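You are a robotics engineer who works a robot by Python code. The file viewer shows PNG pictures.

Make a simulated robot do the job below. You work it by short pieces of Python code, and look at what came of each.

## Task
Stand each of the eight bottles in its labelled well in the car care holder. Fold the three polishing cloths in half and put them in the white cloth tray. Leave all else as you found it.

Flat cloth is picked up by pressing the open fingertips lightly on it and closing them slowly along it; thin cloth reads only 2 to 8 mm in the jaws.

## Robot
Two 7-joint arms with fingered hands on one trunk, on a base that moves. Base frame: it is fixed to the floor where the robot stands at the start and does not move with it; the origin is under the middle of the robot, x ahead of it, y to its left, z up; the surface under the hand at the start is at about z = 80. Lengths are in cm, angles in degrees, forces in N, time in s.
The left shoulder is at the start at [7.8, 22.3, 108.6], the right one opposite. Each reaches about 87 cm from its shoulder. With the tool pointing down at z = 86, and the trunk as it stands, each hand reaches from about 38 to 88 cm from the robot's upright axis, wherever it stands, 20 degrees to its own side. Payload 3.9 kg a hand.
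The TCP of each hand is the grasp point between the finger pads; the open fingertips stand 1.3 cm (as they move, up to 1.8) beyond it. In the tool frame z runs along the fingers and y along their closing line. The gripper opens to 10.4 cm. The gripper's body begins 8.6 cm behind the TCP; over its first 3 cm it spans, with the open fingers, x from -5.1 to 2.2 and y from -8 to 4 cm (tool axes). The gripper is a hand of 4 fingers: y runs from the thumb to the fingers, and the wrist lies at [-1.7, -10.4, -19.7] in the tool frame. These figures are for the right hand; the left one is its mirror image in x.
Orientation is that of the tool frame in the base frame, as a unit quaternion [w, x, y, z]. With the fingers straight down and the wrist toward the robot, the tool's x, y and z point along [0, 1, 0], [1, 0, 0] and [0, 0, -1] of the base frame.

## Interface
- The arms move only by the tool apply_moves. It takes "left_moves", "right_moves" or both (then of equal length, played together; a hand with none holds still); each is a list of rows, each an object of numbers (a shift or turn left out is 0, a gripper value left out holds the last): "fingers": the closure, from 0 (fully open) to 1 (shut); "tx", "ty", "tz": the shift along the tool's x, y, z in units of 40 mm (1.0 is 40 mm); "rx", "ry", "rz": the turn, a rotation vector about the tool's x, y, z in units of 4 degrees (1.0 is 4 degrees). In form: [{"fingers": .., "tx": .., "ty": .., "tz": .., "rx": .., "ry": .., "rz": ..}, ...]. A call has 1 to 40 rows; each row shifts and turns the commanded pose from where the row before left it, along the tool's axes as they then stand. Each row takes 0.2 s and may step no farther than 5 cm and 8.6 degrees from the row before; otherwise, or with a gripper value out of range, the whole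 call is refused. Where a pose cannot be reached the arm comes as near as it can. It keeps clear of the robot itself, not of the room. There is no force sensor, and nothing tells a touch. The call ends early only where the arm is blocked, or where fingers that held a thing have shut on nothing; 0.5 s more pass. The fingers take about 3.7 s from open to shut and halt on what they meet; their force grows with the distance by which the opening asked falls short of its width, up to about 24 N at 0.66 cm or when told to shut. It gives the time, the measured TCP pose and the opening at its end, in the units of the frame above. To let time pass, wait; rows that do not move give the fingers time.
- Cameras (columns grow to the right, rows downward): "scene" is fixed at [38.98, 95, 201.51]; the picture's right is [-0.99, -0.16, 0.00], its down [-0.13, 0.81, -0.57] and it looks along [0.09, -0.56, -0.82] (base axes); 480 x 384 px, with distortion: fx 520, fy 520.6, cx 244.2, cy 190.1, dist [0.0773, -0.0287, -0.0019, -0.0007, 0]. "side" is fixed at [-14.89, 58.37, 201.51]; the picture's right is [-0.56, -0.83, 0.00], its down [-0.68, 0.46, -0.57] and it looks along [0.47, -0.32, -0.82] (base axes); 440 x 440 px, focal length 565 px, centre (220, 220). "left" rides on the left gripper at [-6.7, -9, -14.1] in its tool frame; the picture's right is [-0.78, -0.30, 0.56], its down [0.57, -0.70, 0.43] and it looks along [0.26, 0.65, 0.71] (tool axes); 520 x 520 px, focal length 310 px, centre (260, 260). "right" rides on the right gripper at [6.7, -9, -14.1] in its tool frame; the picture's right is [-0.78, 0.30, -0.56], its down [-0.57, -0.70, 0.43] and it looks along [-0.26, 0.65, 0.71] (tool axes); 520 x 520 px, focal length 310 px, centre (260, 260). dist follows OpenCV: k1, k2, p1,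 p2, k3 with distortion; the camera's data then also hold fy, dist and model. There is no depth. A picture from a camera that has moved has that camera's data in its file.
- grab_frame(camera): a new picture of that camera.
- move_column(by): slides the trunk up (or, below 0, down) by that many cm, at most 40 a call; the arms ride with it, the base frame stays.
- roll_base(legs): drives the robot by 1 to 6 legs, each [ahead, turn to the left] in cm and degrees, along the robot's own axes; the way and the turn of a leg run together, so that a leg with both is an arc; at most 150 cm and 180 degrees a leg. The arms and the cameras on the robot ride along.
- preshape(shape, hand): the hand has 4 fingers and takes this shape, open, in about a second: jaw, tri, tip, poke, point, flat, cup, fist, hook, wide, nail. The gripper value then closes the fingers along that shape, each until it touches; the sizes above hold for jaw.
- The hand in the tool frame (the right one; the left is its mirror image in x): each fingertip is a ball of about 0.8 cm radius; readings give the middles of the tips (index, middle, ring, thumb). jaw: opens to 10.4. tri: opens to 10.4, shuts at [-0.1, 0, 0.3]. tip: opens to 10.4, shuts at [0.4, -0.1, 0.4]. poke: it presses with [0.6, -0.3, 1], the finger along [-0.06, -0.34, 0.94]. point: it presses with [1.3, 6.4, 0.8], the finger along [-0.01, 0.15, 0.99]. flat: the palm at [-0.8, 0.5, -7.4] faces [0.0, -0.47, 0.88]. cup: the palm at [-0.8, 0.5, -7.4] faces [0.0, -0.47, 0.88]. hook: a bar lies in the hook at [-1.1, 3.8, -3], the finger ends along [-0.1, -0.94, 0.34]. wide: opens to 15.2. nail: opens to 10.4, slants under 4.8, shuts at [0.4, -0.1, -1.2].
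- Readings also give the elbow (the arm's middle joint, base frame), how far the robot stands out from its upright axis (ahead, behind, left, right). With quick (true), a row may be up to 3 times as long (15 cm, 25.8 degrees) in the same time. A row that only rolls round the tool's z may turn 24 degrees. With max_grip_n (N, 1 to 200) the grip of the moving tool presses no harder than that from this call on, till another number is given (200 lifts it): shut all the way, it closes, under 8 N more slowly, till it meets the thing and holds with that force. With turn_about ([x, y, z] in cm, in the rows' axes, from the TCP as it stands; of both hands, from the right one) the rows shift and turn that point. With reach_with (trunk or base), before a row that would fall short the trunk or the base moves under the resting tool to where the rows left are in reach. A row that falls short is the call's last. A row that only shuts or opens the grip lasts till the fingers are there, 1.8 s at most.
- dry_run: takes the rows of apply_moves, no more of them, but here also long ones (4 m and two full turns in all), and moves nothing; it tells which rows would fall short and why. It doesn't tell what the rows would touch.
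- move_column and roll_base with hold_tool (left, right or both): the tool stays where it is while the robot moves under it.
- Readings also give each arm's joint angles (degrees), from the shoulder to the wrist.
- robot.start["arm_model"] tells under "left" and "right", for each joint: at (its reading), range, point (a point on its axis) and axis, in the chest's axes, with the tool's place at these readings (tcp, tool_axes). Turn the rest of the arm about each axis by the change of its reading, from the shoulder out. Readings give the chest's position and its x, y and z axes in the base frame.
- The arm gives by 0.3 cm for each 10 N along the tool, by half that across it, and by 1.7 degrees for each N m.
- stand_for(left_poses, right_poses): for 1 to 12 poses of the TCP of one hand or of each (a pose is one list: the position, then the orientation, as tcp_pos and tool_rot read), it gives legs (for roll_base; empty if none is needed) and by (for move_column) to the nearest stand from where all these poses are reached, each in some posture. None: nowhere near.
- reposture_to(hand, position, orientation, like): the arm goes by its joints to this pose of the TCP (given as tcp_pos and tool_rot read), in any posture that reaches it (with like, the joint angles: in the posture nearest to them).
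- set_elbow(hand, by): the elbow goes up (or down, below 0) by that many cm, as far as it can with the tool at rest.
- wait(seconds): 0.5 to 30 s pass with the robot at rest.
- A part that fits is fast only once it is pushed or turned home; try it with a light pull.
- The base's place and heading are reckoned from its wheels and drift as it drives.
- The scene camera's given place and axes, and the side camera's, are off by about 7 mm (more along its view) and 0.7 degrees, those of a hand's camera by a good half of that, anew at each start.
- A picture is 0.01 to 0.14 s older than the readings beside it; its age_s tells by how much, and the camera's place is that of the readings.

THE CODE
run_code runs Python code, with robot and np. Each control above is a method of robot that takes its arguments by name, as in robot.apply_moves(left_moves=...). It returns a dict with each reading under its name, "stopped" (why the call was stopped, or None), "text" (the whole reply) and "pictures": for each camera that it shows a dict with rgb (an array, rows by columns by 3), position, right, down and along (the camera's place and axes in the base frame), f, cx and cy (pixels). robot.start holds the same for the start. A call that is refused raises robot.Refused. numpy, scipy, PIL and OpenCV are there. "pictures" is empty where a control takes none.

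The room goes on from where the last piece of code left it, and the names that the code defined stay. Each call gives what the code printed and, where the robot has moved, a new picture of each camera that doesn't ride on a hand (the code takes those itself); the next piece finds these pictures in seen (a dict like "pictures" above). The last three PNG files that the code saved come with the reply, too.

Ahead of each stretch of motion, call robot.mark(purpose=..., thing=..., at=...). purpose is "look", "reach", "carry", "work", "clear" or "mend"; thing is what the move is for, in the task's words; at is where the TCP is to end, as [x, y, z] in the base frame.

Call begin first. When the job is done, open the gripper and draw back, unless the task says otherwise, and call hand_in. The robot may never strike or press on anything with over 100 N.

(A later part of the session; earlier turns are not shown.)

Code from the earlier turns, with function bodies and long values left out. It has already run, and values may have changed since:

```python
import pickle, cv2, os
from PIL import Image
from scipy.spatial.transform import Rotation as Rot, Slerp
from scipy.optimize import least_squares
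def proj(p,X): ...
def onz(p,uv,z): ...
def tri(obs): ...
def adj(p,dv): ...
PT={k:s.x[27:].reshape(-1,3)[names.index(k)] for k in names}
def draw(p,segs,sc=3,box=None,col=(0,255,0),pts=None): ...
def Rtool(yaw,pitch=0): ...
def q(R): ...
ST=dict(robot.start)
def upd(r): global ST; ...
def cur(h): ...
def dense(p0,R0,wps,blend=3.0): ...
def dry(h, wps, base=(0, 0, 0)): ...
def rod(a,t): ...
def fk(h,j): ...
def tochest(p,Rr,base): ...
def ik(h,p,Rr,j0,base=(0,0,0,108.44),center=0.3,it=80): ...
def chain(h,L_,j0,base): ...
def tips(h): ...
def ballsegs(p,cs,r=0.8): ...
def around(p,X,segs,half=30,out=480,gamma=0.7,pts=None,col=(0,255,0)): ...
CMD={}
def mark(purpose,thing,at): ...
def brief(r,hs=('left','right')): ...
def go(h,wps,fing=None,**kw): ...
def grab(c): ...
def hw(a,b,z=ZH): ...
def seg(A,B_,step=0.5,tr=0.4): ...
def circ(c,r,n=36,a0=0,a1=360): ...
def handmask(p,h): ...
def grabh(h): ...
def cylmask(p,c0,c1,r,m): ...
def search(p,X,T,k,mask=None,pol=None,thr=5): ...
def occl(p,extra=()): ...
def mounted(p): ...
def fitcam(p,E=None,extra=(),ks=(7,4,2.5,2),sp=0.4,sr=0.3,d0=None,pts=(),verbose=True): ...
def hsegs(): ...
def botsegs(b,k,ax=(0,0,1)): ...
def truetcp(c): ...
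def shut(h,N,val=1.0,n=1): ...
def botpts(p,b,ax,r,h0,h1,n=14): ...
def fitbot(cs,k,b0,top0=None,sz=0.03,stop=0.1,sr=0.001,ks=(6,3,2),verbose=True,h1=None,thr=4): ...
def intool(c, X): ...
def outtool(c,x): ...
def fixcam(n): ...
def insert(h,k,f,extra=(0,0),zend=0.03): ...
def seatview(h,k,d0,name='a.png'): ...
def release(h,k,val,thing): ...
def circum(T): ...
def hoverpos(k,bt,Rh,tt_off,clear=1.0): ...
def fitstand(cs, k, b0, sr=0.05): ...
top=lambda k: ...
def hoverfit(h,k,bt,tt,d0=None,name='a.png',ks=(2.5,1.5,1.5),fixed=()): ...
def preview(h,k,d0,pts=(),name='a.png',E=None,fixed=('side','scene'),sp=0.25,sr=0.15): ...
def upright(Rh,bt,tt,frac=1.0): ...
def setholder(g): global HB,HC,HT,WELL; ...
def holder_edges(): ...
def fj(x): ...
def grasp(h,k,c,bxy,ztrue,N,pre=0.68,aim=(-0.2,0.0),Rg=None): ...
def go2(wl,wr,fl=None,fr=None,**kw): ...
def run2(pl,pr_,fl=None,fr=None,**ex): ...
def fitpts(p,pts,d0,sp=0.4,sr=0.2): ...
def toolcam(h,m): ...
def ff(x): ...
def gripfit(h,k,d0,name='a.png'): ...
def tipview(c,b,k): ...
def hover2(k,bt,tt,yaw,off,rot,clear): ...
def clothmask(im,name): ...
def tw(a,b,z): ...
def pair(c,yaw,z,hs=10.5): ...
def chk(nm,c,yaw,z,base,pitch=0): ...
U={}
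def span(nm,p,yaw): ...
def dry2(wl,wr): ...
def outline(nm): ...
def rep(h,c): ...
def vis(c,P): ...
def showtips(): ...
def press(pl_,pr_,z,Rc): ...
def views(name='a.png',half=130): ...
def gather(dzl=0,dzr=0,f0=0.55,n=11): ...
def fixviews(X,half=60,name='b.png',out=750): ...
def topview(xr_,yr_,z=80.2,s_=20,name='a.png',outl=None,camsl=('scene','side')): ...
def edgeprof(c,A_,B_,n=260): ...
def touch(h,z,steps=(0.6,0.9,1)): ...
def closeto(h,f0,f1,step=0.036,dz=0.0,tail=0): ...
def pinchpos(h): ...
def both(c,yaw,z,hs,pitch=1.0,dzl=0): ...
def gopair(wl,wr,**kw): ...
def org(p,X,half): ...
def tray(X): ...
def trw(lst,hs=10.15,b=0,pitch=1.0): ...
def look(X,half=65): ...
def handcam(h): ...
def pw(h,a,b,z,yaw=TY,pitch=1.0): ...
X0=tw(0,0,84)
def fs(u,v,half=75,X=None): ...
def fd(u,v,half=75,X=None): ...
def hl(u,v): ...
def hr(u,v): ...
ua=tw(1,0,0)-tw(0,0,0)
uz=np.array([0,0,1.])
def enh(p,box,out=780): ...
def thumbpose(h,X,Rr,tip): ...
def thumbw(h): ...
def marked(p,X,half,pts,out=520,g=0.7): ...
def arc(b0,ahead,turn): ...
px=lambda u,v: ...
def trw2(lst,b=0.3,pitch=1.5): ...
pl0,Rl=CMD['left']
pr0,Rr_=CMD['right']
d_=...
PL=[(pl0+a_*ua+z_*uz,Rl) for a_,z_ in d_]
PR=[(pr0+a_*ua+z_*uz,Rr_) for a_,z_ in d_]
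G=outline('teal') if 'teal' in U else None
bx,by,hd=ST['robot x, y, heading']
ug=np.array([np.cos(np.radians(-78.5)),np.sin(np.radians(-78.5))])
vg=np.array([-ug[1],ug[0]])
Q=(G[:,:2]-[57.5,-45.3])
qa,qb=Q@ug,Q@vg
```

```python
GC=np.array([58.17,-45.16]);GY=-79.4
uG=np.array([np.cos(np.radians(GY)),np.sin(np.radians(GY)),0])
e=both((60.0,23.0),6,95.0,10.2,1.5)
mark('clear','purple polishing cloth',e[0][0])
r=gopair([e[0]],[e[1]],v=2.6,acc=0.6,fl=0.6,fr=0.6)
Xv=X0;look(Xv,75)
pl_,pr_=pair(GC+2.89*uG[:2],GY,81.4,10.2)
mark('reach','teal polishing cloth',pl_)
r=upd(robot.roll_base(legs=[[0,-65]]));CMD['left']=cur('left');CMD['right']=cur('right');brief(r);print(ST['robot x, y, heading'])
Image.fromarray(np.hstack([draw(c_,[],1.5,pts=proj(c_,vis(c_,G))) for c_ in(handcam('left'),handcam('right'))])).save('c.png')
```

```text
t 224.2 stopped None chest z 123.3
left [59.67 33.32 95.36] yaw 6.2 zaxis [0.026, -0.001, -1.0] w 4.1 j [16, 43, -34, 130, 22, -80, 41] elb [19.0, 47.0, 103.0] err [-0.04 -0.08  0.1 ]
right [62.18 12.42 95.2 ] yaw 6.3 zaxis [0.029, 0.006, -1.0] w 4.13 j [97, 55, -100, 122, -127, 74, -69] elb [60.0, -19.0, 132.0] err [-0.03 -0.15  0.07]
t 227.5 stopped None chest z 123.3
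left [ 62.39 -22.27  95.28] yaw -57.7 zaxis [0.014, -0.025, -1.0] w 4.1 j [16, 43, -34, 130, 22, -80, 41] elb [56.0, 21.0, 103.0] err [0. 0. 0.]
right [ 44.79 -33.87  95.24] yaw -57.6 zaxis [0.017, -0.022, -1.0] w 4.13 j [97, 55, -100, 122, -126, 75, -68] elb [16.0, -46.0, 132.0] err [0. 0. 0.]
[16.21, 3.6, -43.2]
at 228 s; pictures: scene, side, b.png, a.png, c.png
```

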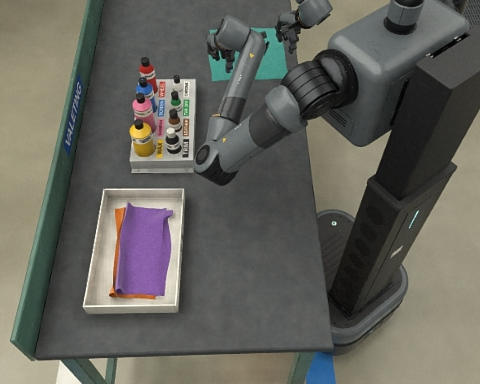

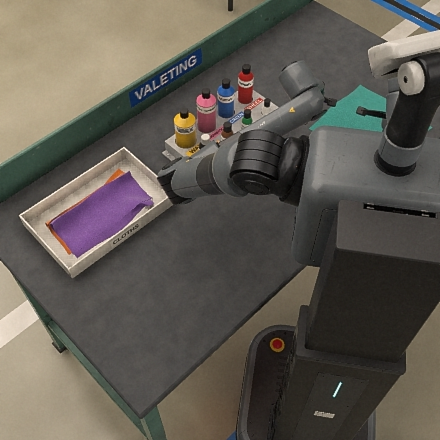

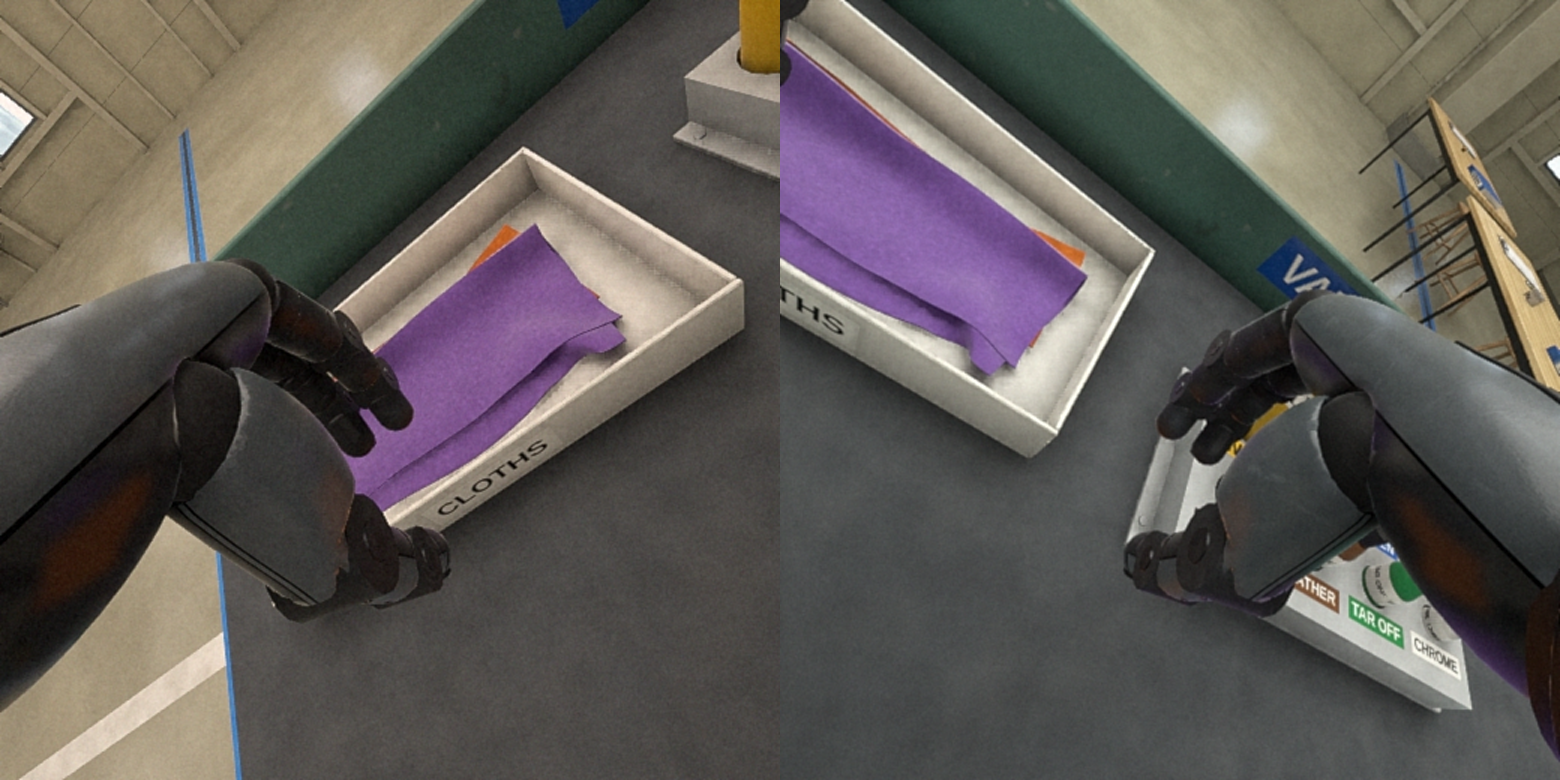

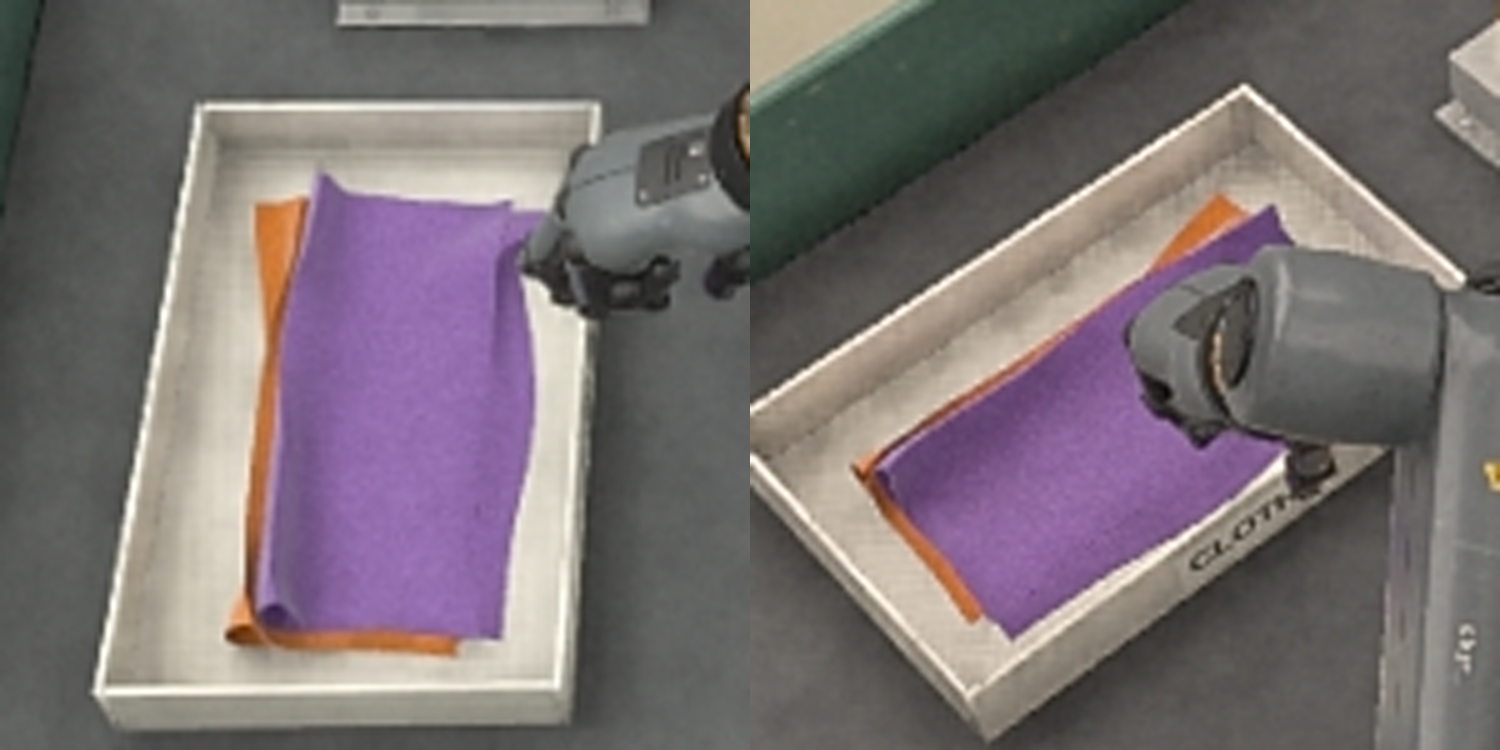

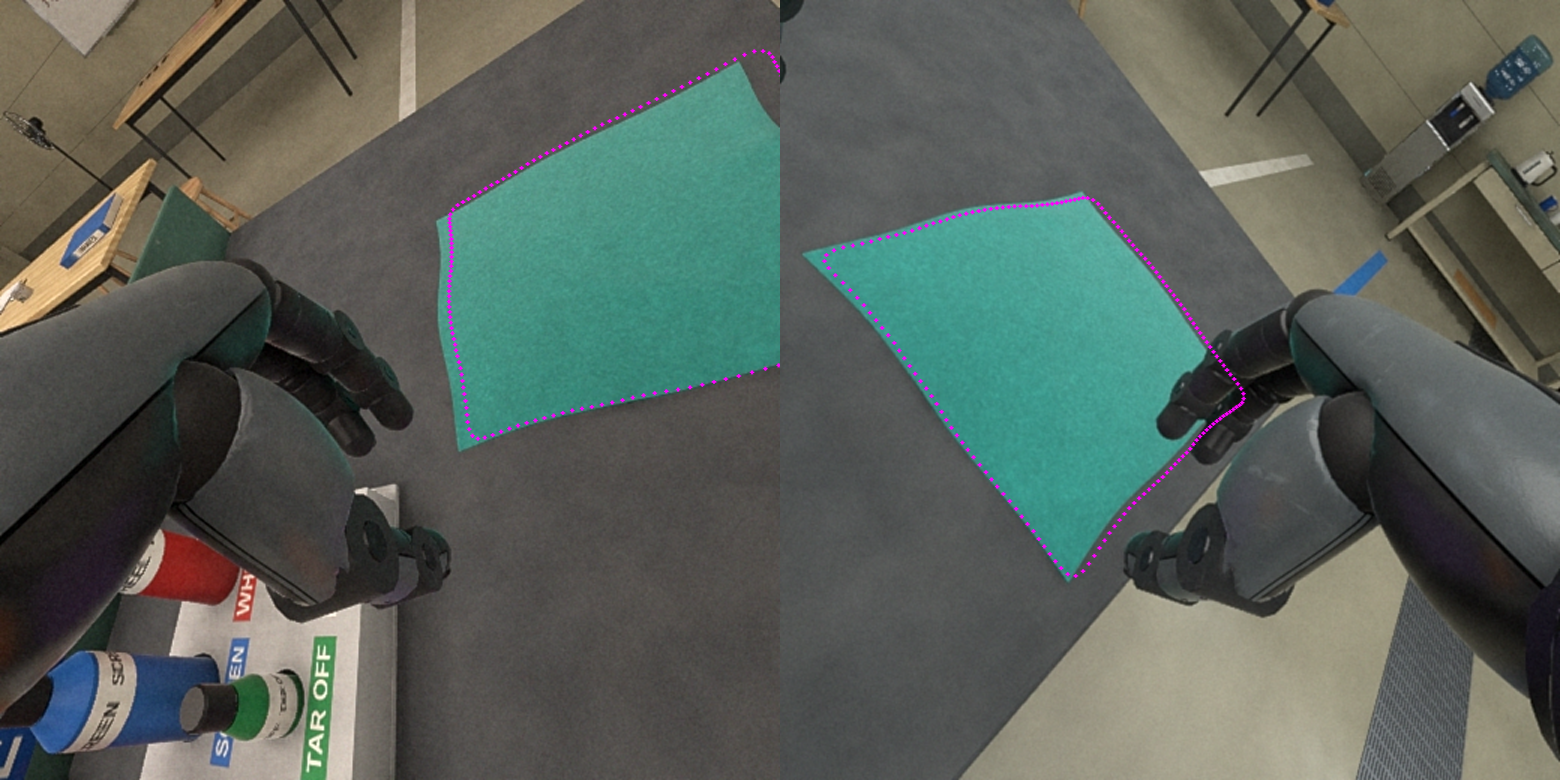

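```python
PT.update(gFL=np.array([67.7,-29.85,80.2]),gFR=np.array([73.1,-55.45,80.2]),gNL=np.array([41.85,-35.05,80.2]))
Rh=Rot.from_euler('z',-63,degrees=True)
c1=fitpts(mounted(grabh('left')),[(PT['gFL'],px(459,452)),(PT['gFR'],px(436,220)),(PT['gNR'],px(740,62))],np.r_[-0.5,-0.3,0.06,Rh.apply([-0.7,-0.1,-0.3])],sp=np.array([1,1,.15]),sr=np.array([.25,.25,.7]))
c2=fitpts(mounted(grabh('right')),[(PT['gFL'],px(802,254)),(PT['gFR'],px(1082,192)),(PT['gNL'],px(1069,582))],np.r_[-0.5,0,0.15,Rh.apply([-0.15,0,-0.3])],sp=np.array([1,1,.15]),sr=np.array([.25,.25,.7]))
o1,o2=rep('left',c1),rep('right',c2)
for nm,ob in dict(FL=[(c1,px(459,452)),(c2,px(802,254))],FR=[(c1,px(436,220)),(c2,px(1082,192))],NR=[(c1,px(740,62))],NL=[(c2,px(1069,582))]).items(): print(nm,[onz(*o_,80.2) for o_ in ob])
```

```text
cam [-0.21 -0.6   0.15 -0.54  0.6  -0.93] res [-0.3  0.1  0.2  0.1  0.  -0.3]
cam [-0.26  0.06  0.19 -0.09  0.08 -0.76] res [-0.1 -0.1  0.2  0.1  0.   0. ]
left true tcp [ 61.97 -23.16  95.36] true-told [-0.42 -0.89  0.08] tips [[62.57, -25.93, 95.05], [64.45, -25.17, 95.02], [60.44, -20.67, 94.95]]
right true tcp [ 44.35 -33.83  95.45] true-told [-0.44  0.04  0.21] tips [[46.61, -35.72, 95.2], [44.96, -36.9, 95.12], [42.9, -31.38, 95.11]]
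FL [array([ 67.66, -29.86,  80.2 ]), array([ 67.68, -29.85,  80.2 ])]
FR [array([ 73.14, -55.49,  80.2 ]), array([ 73.12, -55.42,  80.2 ])]
NR [array([ 47.25, -60.3 ,  80.2 ])]
NL [array([ 41.85, -35.05,  80.2 ])]
at 228 s; pictures: none, as the robot has not moved
```

```python
OFF={'left':o1,'right':o2}
Rc=Rtool(GY,1.5)
pl_,pr_=pair(GC+3.0*uG[:2],GY,83.4,10.2)
e=both((58.3,-45.5),GY+3,87.5,10.2,1.5)
wl=[e[0],(pl_-OFF['left'],Rc)];wr=[e[1],(pr_-OFF['right'],Rc)]
print(dry2(wl+[(wl[-1][0]-2.3*uz+1.5*uG,Rc),(wl[-1][0]+[0,0,13],Rc)],wr+[(wr[-1][0]-2.3*uz+1.5*uG,Rc),(wr[-1][0]+[0,0,13],Rc)])[:200])
r=gopair(wl,wr,v=2.6,acc=0.55,fl=0.27,fr=0.27);showtips()
def handcam(h):
    p=grabh(h);d=np.r_[CMD[h][0]+OFF[h]-p['tcp'][0],ROTD[h]]
    d[:3]=OFF[h]-np.cross(np.radians(d[3:]),p['tcp'][0]-p['position']);c=adj(mounted(p),d);c['d']=d;return c
ROTD={'left':c1['d'][3:],'right':c2['d'][3:]}
Image.fromarray(np.hstack([draw(c_,[],1.5,pts=proj(c_,vis(c_,G))) for c_ in(handcam('left'),handcam('right'))])).save('c.png')
```

```text
every row is in reach
left fingertips at the last pose, as now bent (base frame): [[68.7, -48.3, 96.0], [70.7, -48.0, 96.0], [71.9, -44.0, 101.7], [68.6, -42.5, 96.0]]
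right fingertips at the last pos
t 231.0 stopped None chest z 123.3
left [ 69.2  -45.35  83.27] yaw -79.2 zaxis [0.006, -0.024, -1.0] w 7.53 j [52, 14, -47, 54, 45, -46, 4] elb [56.0, -2.0, 108.0] err [ 0.04 -0.01 -0.05]
right [ 49.22 -50.07  83.19] yaw -79.4 zaxis [0.002, -0.024, -1.0] w 7.53 j [82, 45, -103, 82, -128, 65, -70] elb [19.0, -45.0, 124.0] err [ 0.09 -0.05  0.  ]
left [[-1.13, 4.55, 0.34], [1.09, 4.57, 0.42], [-0.01, -4.58, 0.27]] w 7.53
right [[1.14, 4.58, 0.47], [-1.11, 4.56, 0.47], [-0.02, -4.7, 0.28]] w 7.53
at 231 s; pictures: scene, side, c.png
```

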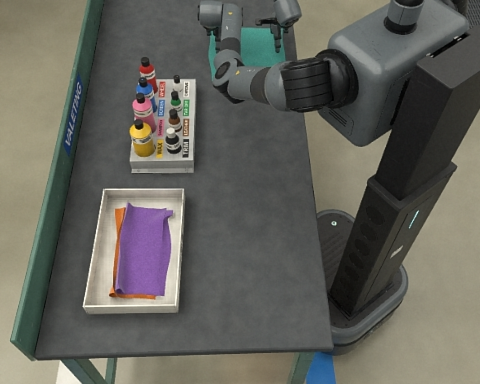

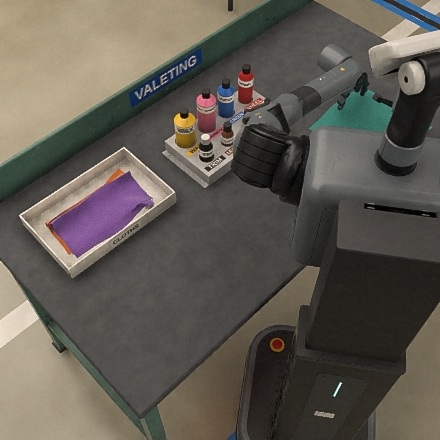

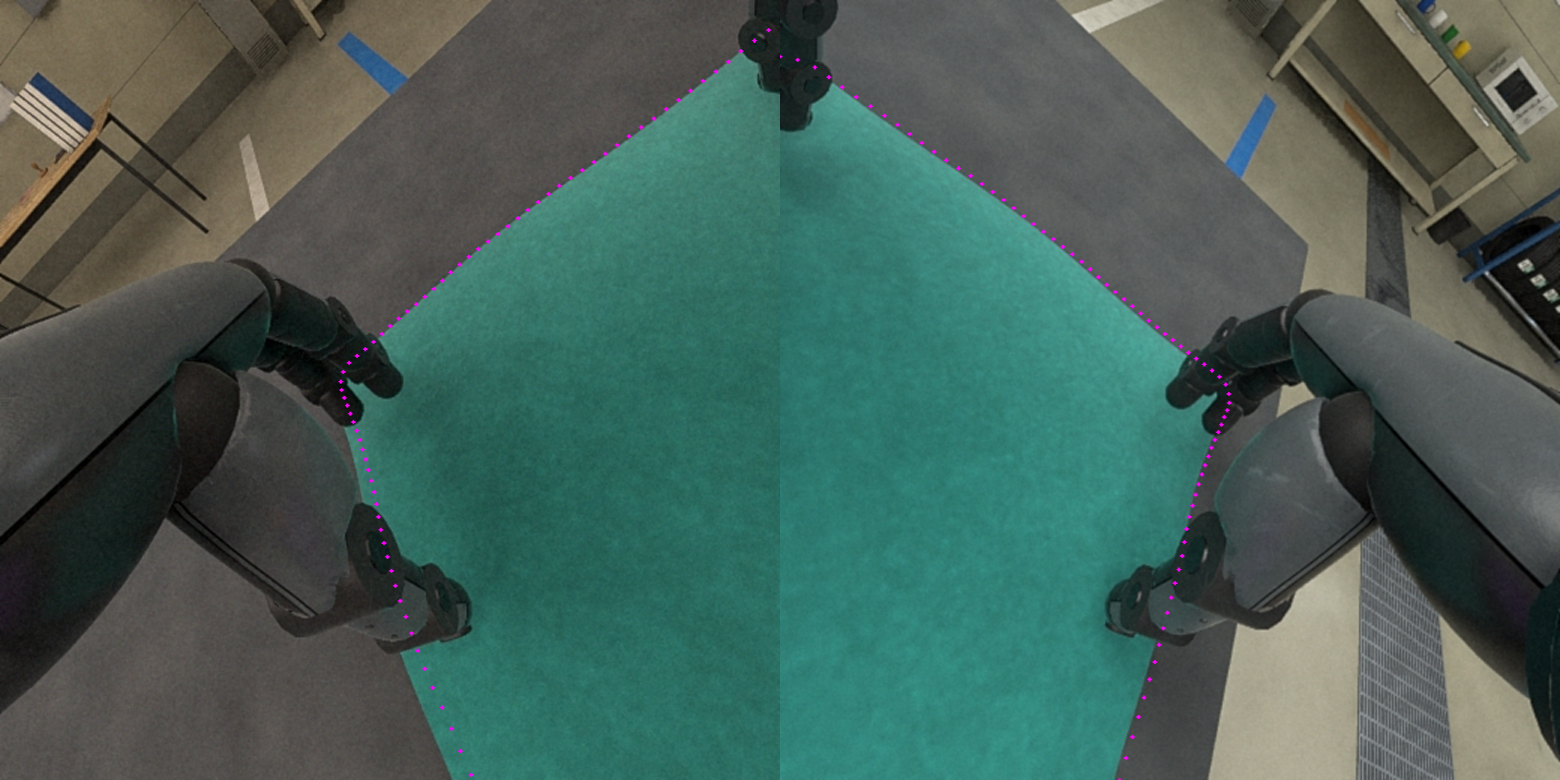

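```python
from scipy.spatial import cKDTree
def tealedge(p,boxes):
    im=np.asarray(p['rgb']).astype(float);g=cv2.GaussianBlur(im[...,1]-im[...,0],(0,0),1.0);m=(g>32).astype(np.uint8)
    cs_,_=cv2.findContours(m,cv2.RETR_EXTERNAL,cv2.CHAIN_APPROX_NONE);cn=max(cs_,key=len)[:,0].astype(float)
    keep=np.zeros(len(cn),bool)
    for x0,y0,x1,y1 in boxes: keep|=(cn[:,0]>x0/1.5)&(cn[:,0]<x1/1.5)&(cn[:,1]>y0/1.5)&(cn[:,1]<y1/1.5)
    return cn[keep][::4]
cG=G.mean(0);Gd=G.copy();t_=np.roll(G,-1,0)-np.roll(G,1,0);n_=np.stack([t_[:,1],-t_[:,0],0*t_[:,0]],1);n_/=np.linalg.norm(n_,axis=1)[:,None];n_*=np.sign(((G-cG)*n_).sum(1))[:,None];Gd=G-0.15*n_
tree=cKDTree(Gd[:,:2])
res={}
for h,bx_ in(('left',[(400,70,720,330),(380,665,480,772)]),('right',[(80,100,390,350),(320,655,390,772),(405,445,440,500)])):
    p=handcam(h);q=mounted(grabh(h));E=tealedge(q,bx_);d0=p['d']
    def f(d):
        c_=adj(q,d);X=np.array([onz(c_,e_,80.25) for e_ in E]);_,i=tree.query(X[:,:2])
        return np.r_[((X-Gd[i])*n_[i]).sum(1)/0.15/np.sqrt(len(E)/8),(d-d0)[:3]/np.array([.6,.6,.2]),(d-d0)[3:]/0.25]
    s_=least_squares(f,d0);c_=adj(q,s_.x);c_['d']=s_.x;print(h,len(E),s_.x,np.abs(s_.fun[:-6]).mean());res[h]=rep(h,c_);print('change along/lateral',(res[h]-OFF[h])[:2]@uG[:2],(res[h]-OFF[h])[:2]@vg)
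```

```text
left 71 [-0.84 -0.78  0.03 -0.54  0.64 -0.95] 0.07494927229689415
left true tcp [ 68.1  -46.4   83.27] true-told [-1.1  -1.05  0.  ] tips [[67.76, -51.09, 83.09], [69.95, -50.73, 82.99], [67.3, -41.9, 82.86]]
change along/lateral 0.026694013246738754 -0.7062177632627261
right 81 [-0.38 -0.13  0.21 -0.1   0.09 -0.75] 0.08719640395931058
right true tcp [ 48.68 -50.17  83.43] true-told [-0.54 -0.1   0.24] tips [[50.59, -54.49, 83.07], [48.37, -54.86, 83.08], [47.86, -45.55, 83.03]]
change along/lateral 0.11402995113002733 -0.1240789842239805
at 231 s; pictures: none, as the robot has not moved
```

```python
OFF=res
press(pl_,pr_,81.5,Rc)
for h in('left','right'): print(h,'rot err',np.degrees((CMD[h][1].inv()*cur(h)[1]).as_rotvec()),thumbw(h))
views('b.png',half=160)
```

```text
t 233.2 stopped None chest z 123.3
left [ 69.8  -45.19  81.56] yaw -79.2 zaxis [0.008, -0.021, -1.0] w 7.6 j [53, 12, -48, 48, 47, -43, 0] elb [55.0, -3.0, 108.0] err [-0.05 -0.01  0.06]
right [ 49.29 -49.82  81.48] yaw -79.4 zaxis [0.004, -0.022, -1.0] w 7.53 j [80, 43, -103, 80, -129, 64, -70] elb [20.0, -45.0, 123.0] err [0.06 0.07 0.22]
left [[-1.13, 4.55, 0.34], [1.09, 4.57, 0.42], [-0.04, -4.63, 0.31]] w 7.6
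right [[1.14, 4.58, 0.47], [-1.11, 4.56, 0.47], [-0.02, -4.7, 0.28]] w 7.53
left rot err [ 0.21  0.23 -0.18] [ 67.79 -41.71  81.15]
right rot err [ 0.23 -0.    0.05] [ 47.87 -45.31  81.34]
at 233 s; pictures: scene, side, b.png
```

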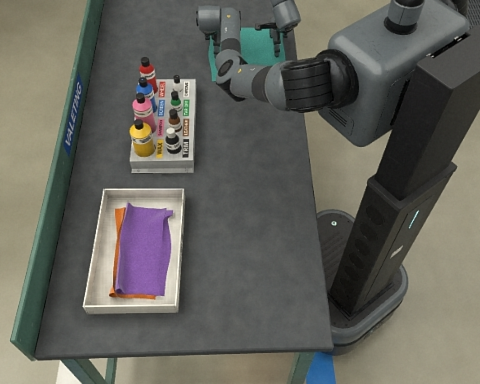

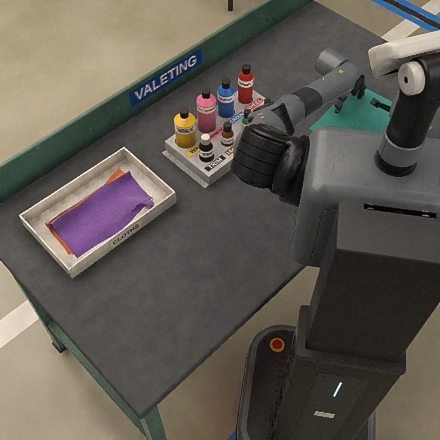

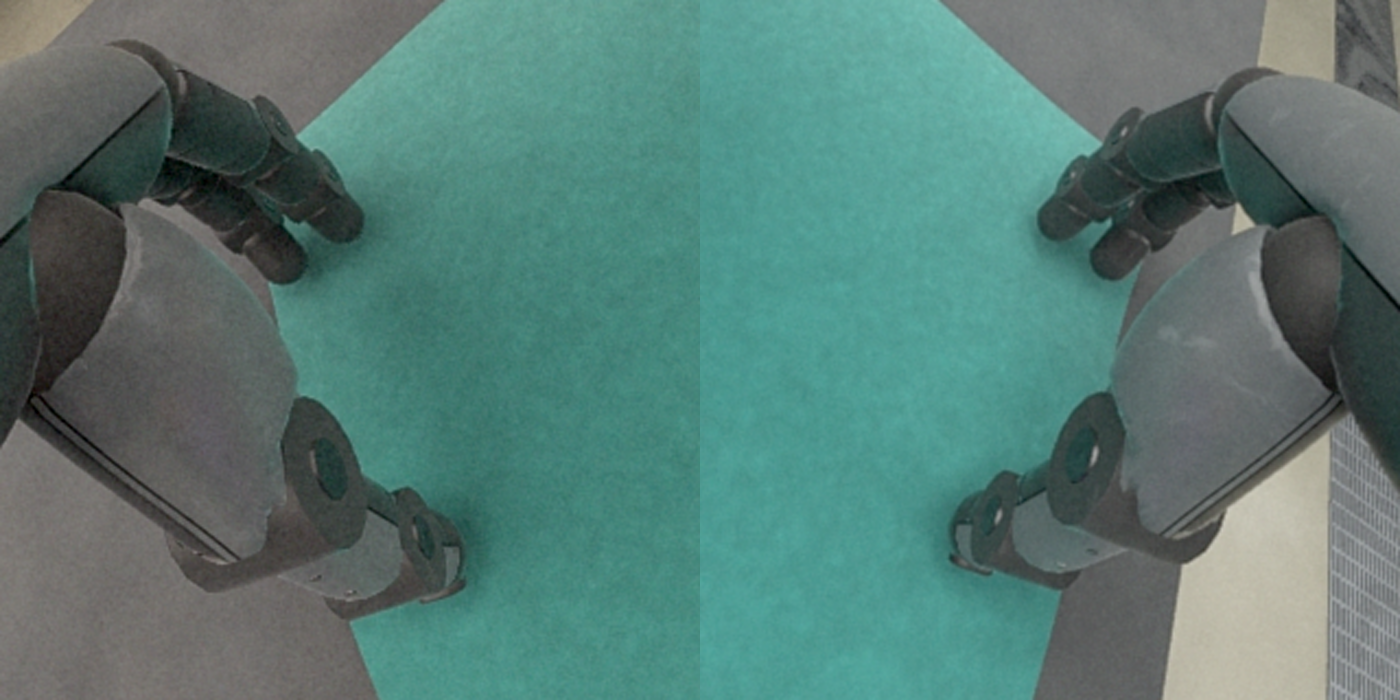

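```python
(pL,RL),(pR,RR)=CMD['left'],CMD['right']
RL2,RR2=Rtool(GY,1.9),Rtool(GY,2.3)
fw=[0.1,0.25,0.42,0.6,0.78,0.94,1.08,1.2,1.3,1.37,1.4,1.4,1.4,1.4]+[1.4]*5
PL=[(pL+uG*a_+uz*(0.02-0.003*min(i,13)),RL2) for i,a_ in enumerate(fw)]
PR=[(pR+uG*a_+uz*(0.14-0.005*min(i,13)),RR2) for i,a_ in enumerate(fw)]
mark('work','teal polishing cloth',PL[-1][0])
r=run2(PL,PR,1.0,1.0,max_grip_n=7.5);showtips()
views('b.png',half=160);topview((36,78),(-66,-24),s_=19,outl=G,z=80.3)
```

```text
t 237.5 stopped None chest z 123.28
left [ 70.05 -46.51  81.6 ] yaw -79.2 zaxis [0.009, -0.029, -1.0] w 0.43 j [57, 9, -48, 40, 50, -41, -3] elb [54.0, -5.0, 109.0] err [-0.06  0.05  0.12]
right [ 49.47 -51.21  81.54] yaw -79.4 zaxis [0.007, -0.037, -0.999] w 0.43 j [80, 43, -103, 78, -129, 63, -71] elb [20.0, -45.0, 122.0] err [-0.02  0.06  0.21]
left [[-0.63, -0.39, 0.11], [1.12, -0.23, 0.2], [0.06, -2.46, 0.23]] w 0.43
right [[0.57, -0.35, 0.15], [-1.13, -0.43, 0.2], [-0.02, -2.16, 0.25]] w 0.43
at 237 s; pictures: scene, side, b.png, a.png
```

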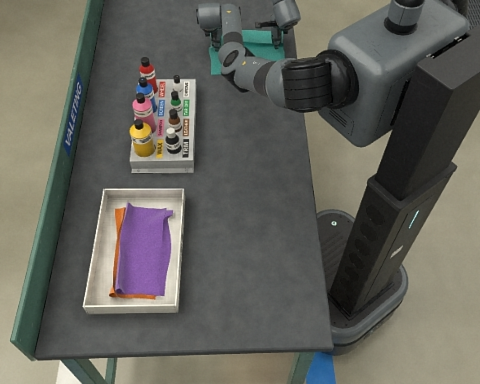

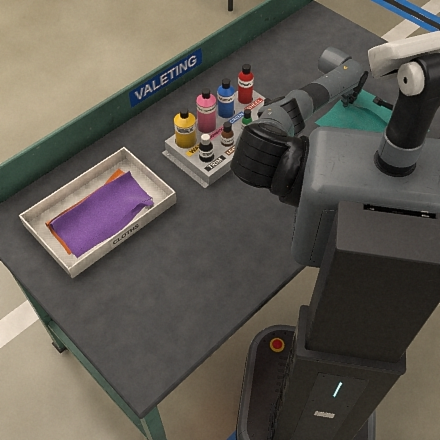

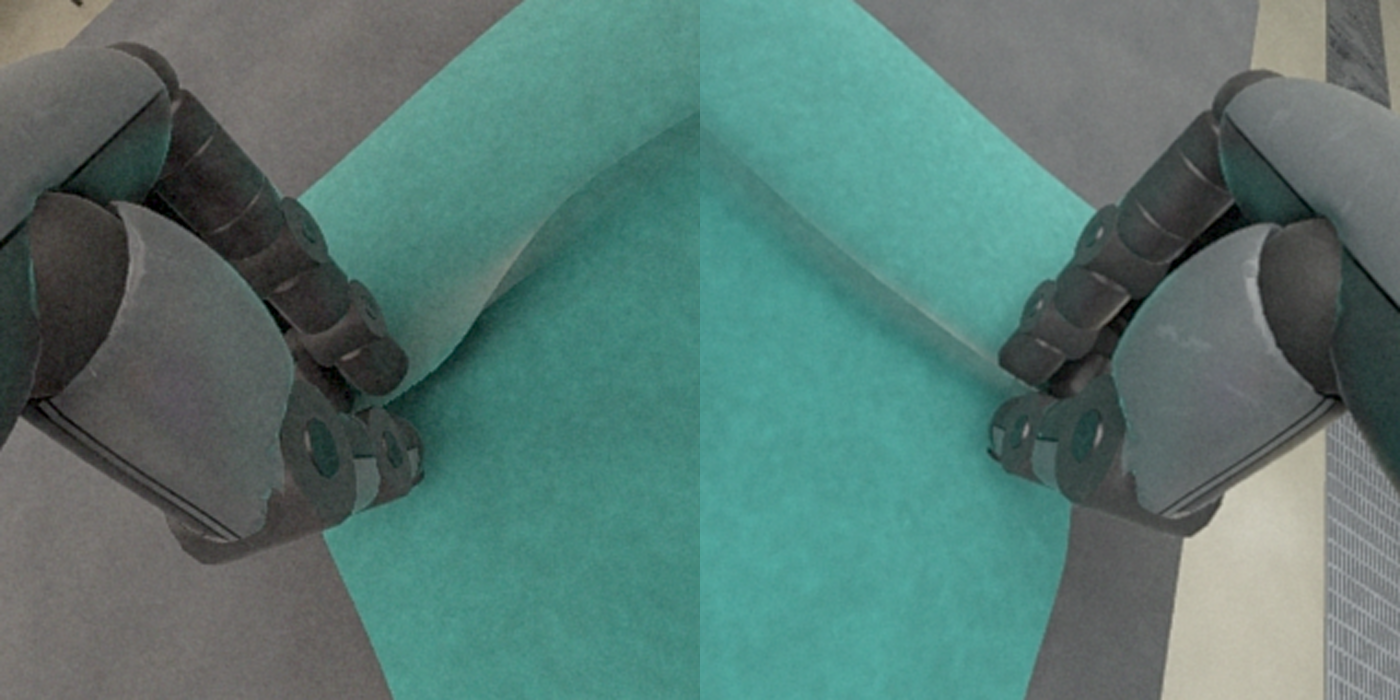

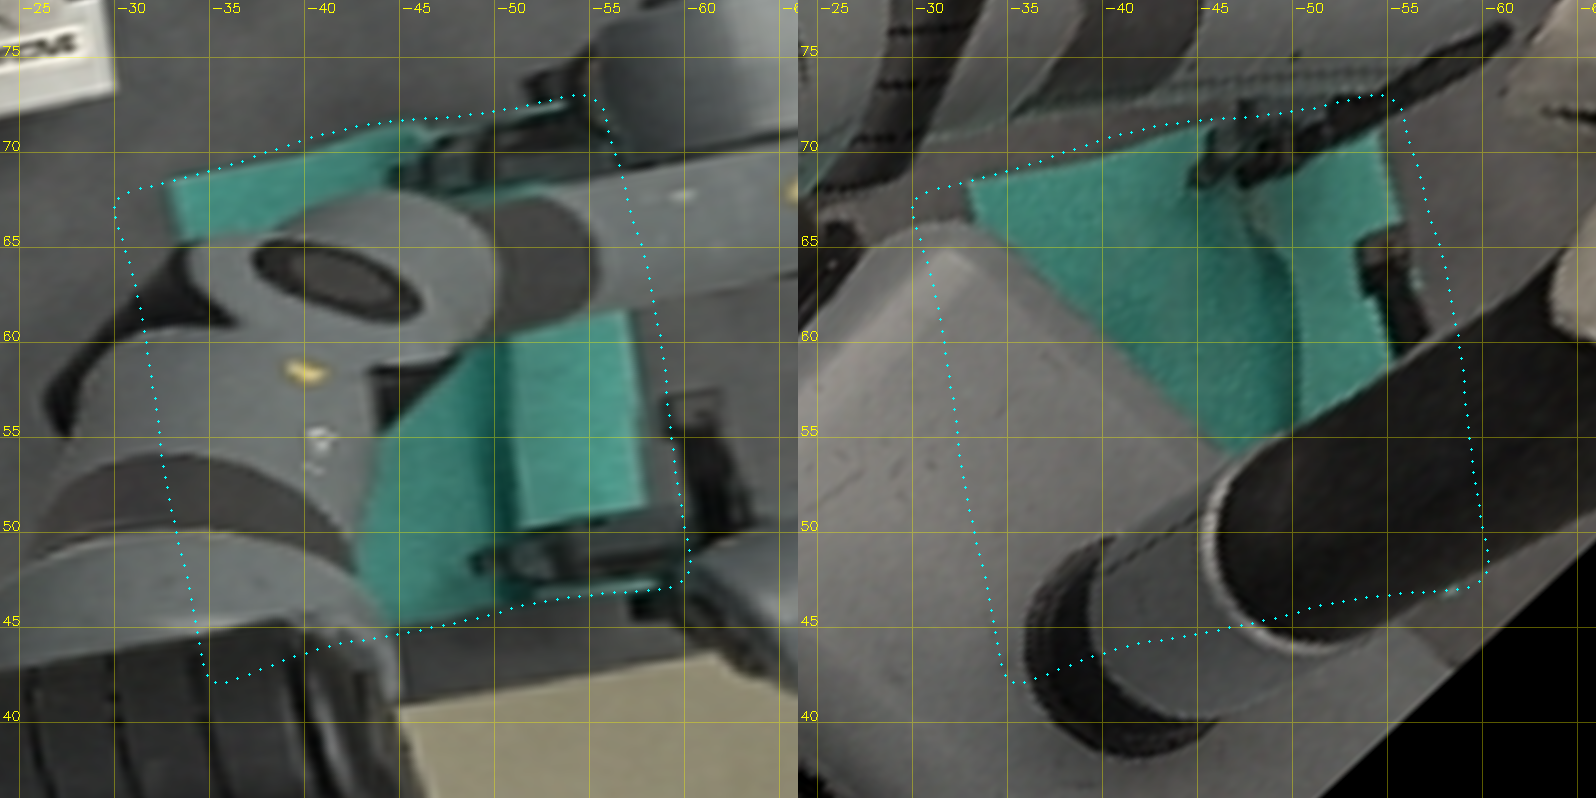

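```python
(pL,RL),(pR,RR)=CMD['left'],CMD['right']
zs=[0,0.05,0.15,0.4,0.9,1.7,2.7,3.8,4.9,5.8,6.3,6.5]
mark('carry','teal polishing cloth',tw(-7,10,85))
r=run2([(pL+[0,0,z],RL) for z in zs],[(pR+[0,0,z],RR) for z in zs],1.0,1.0,max_grip_n=200);showtips()
look([58,-47,84],65)
```

```text
t 240.3 stopped None chest z 123.31
left [ 70.16 -46.63  87.92] yaw -79.2 zaxis [0.009, -0.029, -1.0] w 0.16 j [56, 15, -45, 54, 47, -50, 3] elb [56.0, -3.0, 110.0] err [ 0.05 -0.07 -0.06]
right [ 49.55 -51.25  87.81] yaw -79.4 zaxis [0.007, -0.037, -0.999] w 0.12 j [86, 49, -102, 86, -125, 67, -74] elb [18.0, -46.0, 126.0] err [ 0.06  0.02 -0.02]
left [[-0.54, -0.26, 0.18], [1.13, -0.41, 0.06], [0.03, -1.8, 0.08]] w 0.16
right [[0.55, -0.33, 0.11], [-1.11, -0.51, 0.1], [-0.04, -1.94, 0.26]] w 0.12
at 240 s; pictures: scene, side, b.png, a.png
```

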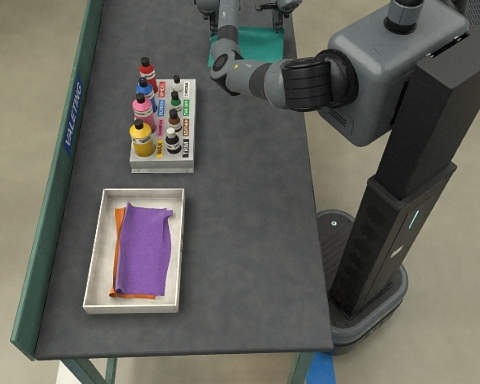

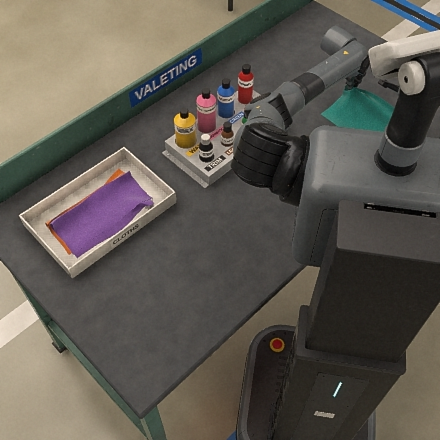

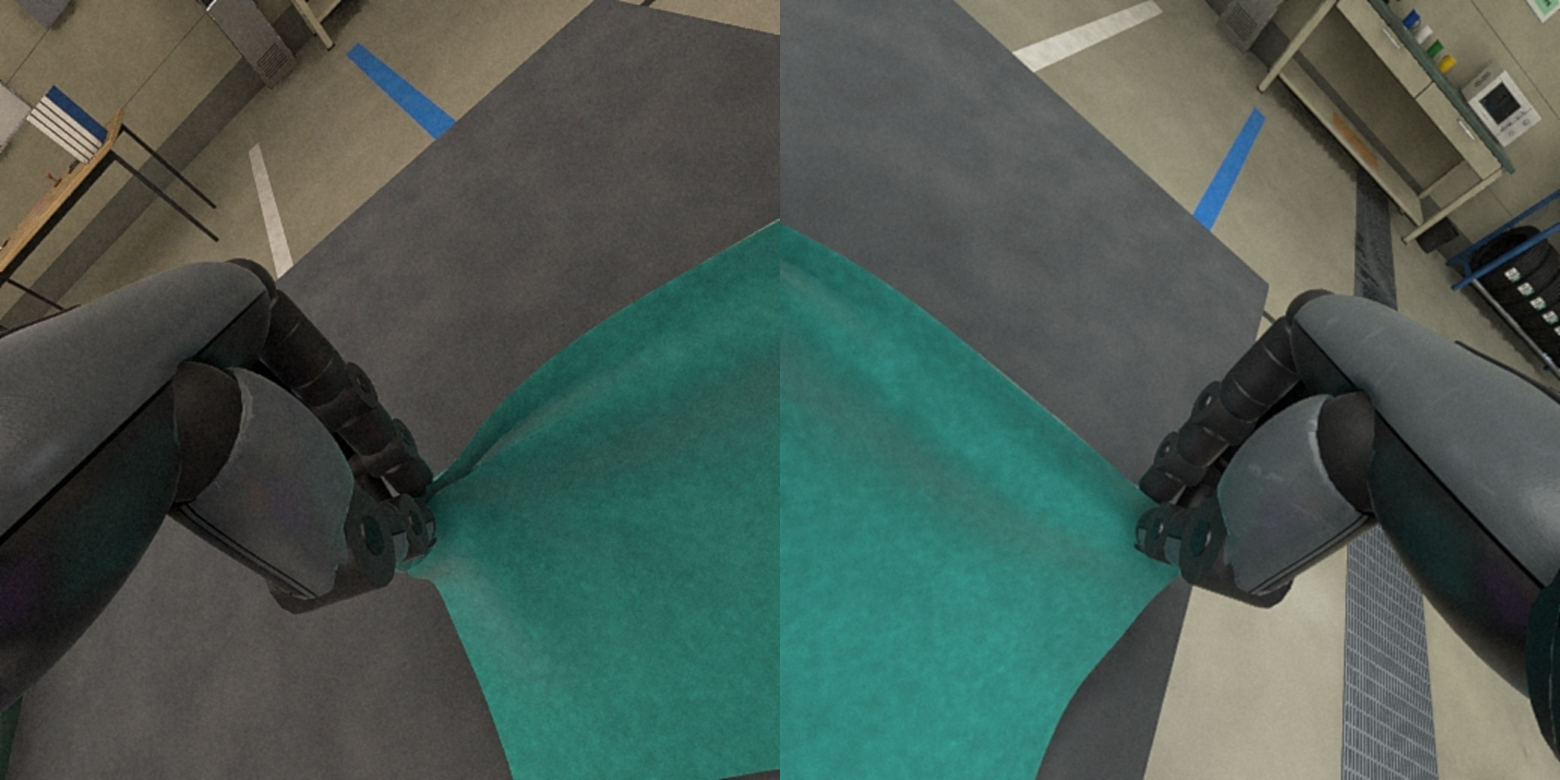

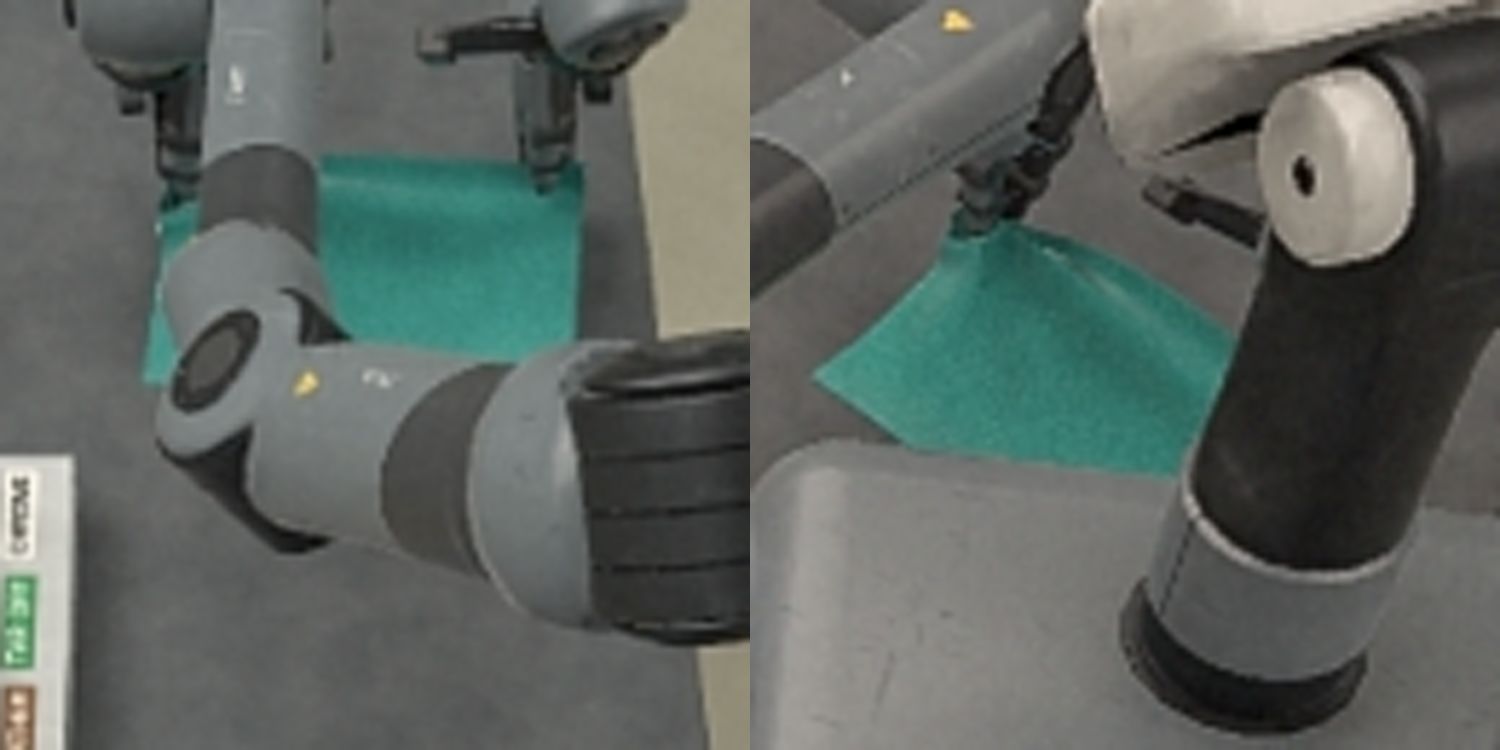

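```python
cs,cd=fixcam('scene'),fixcam('side');Xv=np.array([58,-47,84.])
PP={'left':np.array([0.0,-1.05,0.15]),'right':np.array([0,-1.15,0.18])}
A_,B_=pinchpos('left'),pinchpos('right');HS=np.linalg.norm((A_-B_)[:2])/2;cc=(A_+B_)/2;print(cc,HS,A_,B_)
Rz=Rot.from_euler('z',-GY,degrees=True)
X,res_=tri([fs(143,382,65,Xv),fd(813,376,65,Xv)]);print('near corner',X,Rz.apply(X-A_),res_)
HS-=0.03
w1=both(cc[:2]-1.0*uG[:2],GY,94.0,HS,1.5);w2=both((56.2,-40.5),GY+6,99.8,HS,1.5)
wl=[w1[0],w2[0]];wr=[w1[1],w2[1]]
print(dry2(wl,wr)[:100])
r=gopair(wl,wr,v=1.7,acc=0.35);showtips()
Xv=np.array([56,-40.5,92.]);look(Xv,65)
```

```text
[ 58.78 -48.41  87.82] 10.200116259562488 [ 68.81 -46.58  87.8 ] [ 48.74 -50.24  87.85]
near corner [ 70.49 -37.    80.12] [-9.11  3.41 -7.68] [[0.1, 0.3], [0.1, -0.4]]
every row is in reach
left fingertips at the last pose, as now bent (base frame): [[66.6, -37.4, 99.
t 244.0 stopped None chest z 123.39
left [ 67.33 -37.65  99.91] yaw -73.2 zaxis [0.01, -0.029, -1.0] w 0.16 j [46, 32, -38, 97, 41, -73, 23] elb [61.0, 6.0, 109.0] err [-0.02 -0.1  -0.06]
right [ 47.41 -44.41  99.73] yaw -73.6 zaxis [0.008, -0.025, -1.0] w 0.12 j [98, 60, -98, 106, -117, 76, -76] elb [14.0, -46.0, 133.0] err [ 0.09 -0.   -0.04]
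left [[-0.54, -0.26, 0.18], [1.13, -0.41, 0.06], [0.03, -1.8, 0.08]] w 0.16
right [[0.55, -0.33, 0.11], [-1.11, -0.51, 0.1], [-0.04, -1.94, 0.26]] w 0.12
at 245 s; pictures: scene, side, b.png, a.png
```

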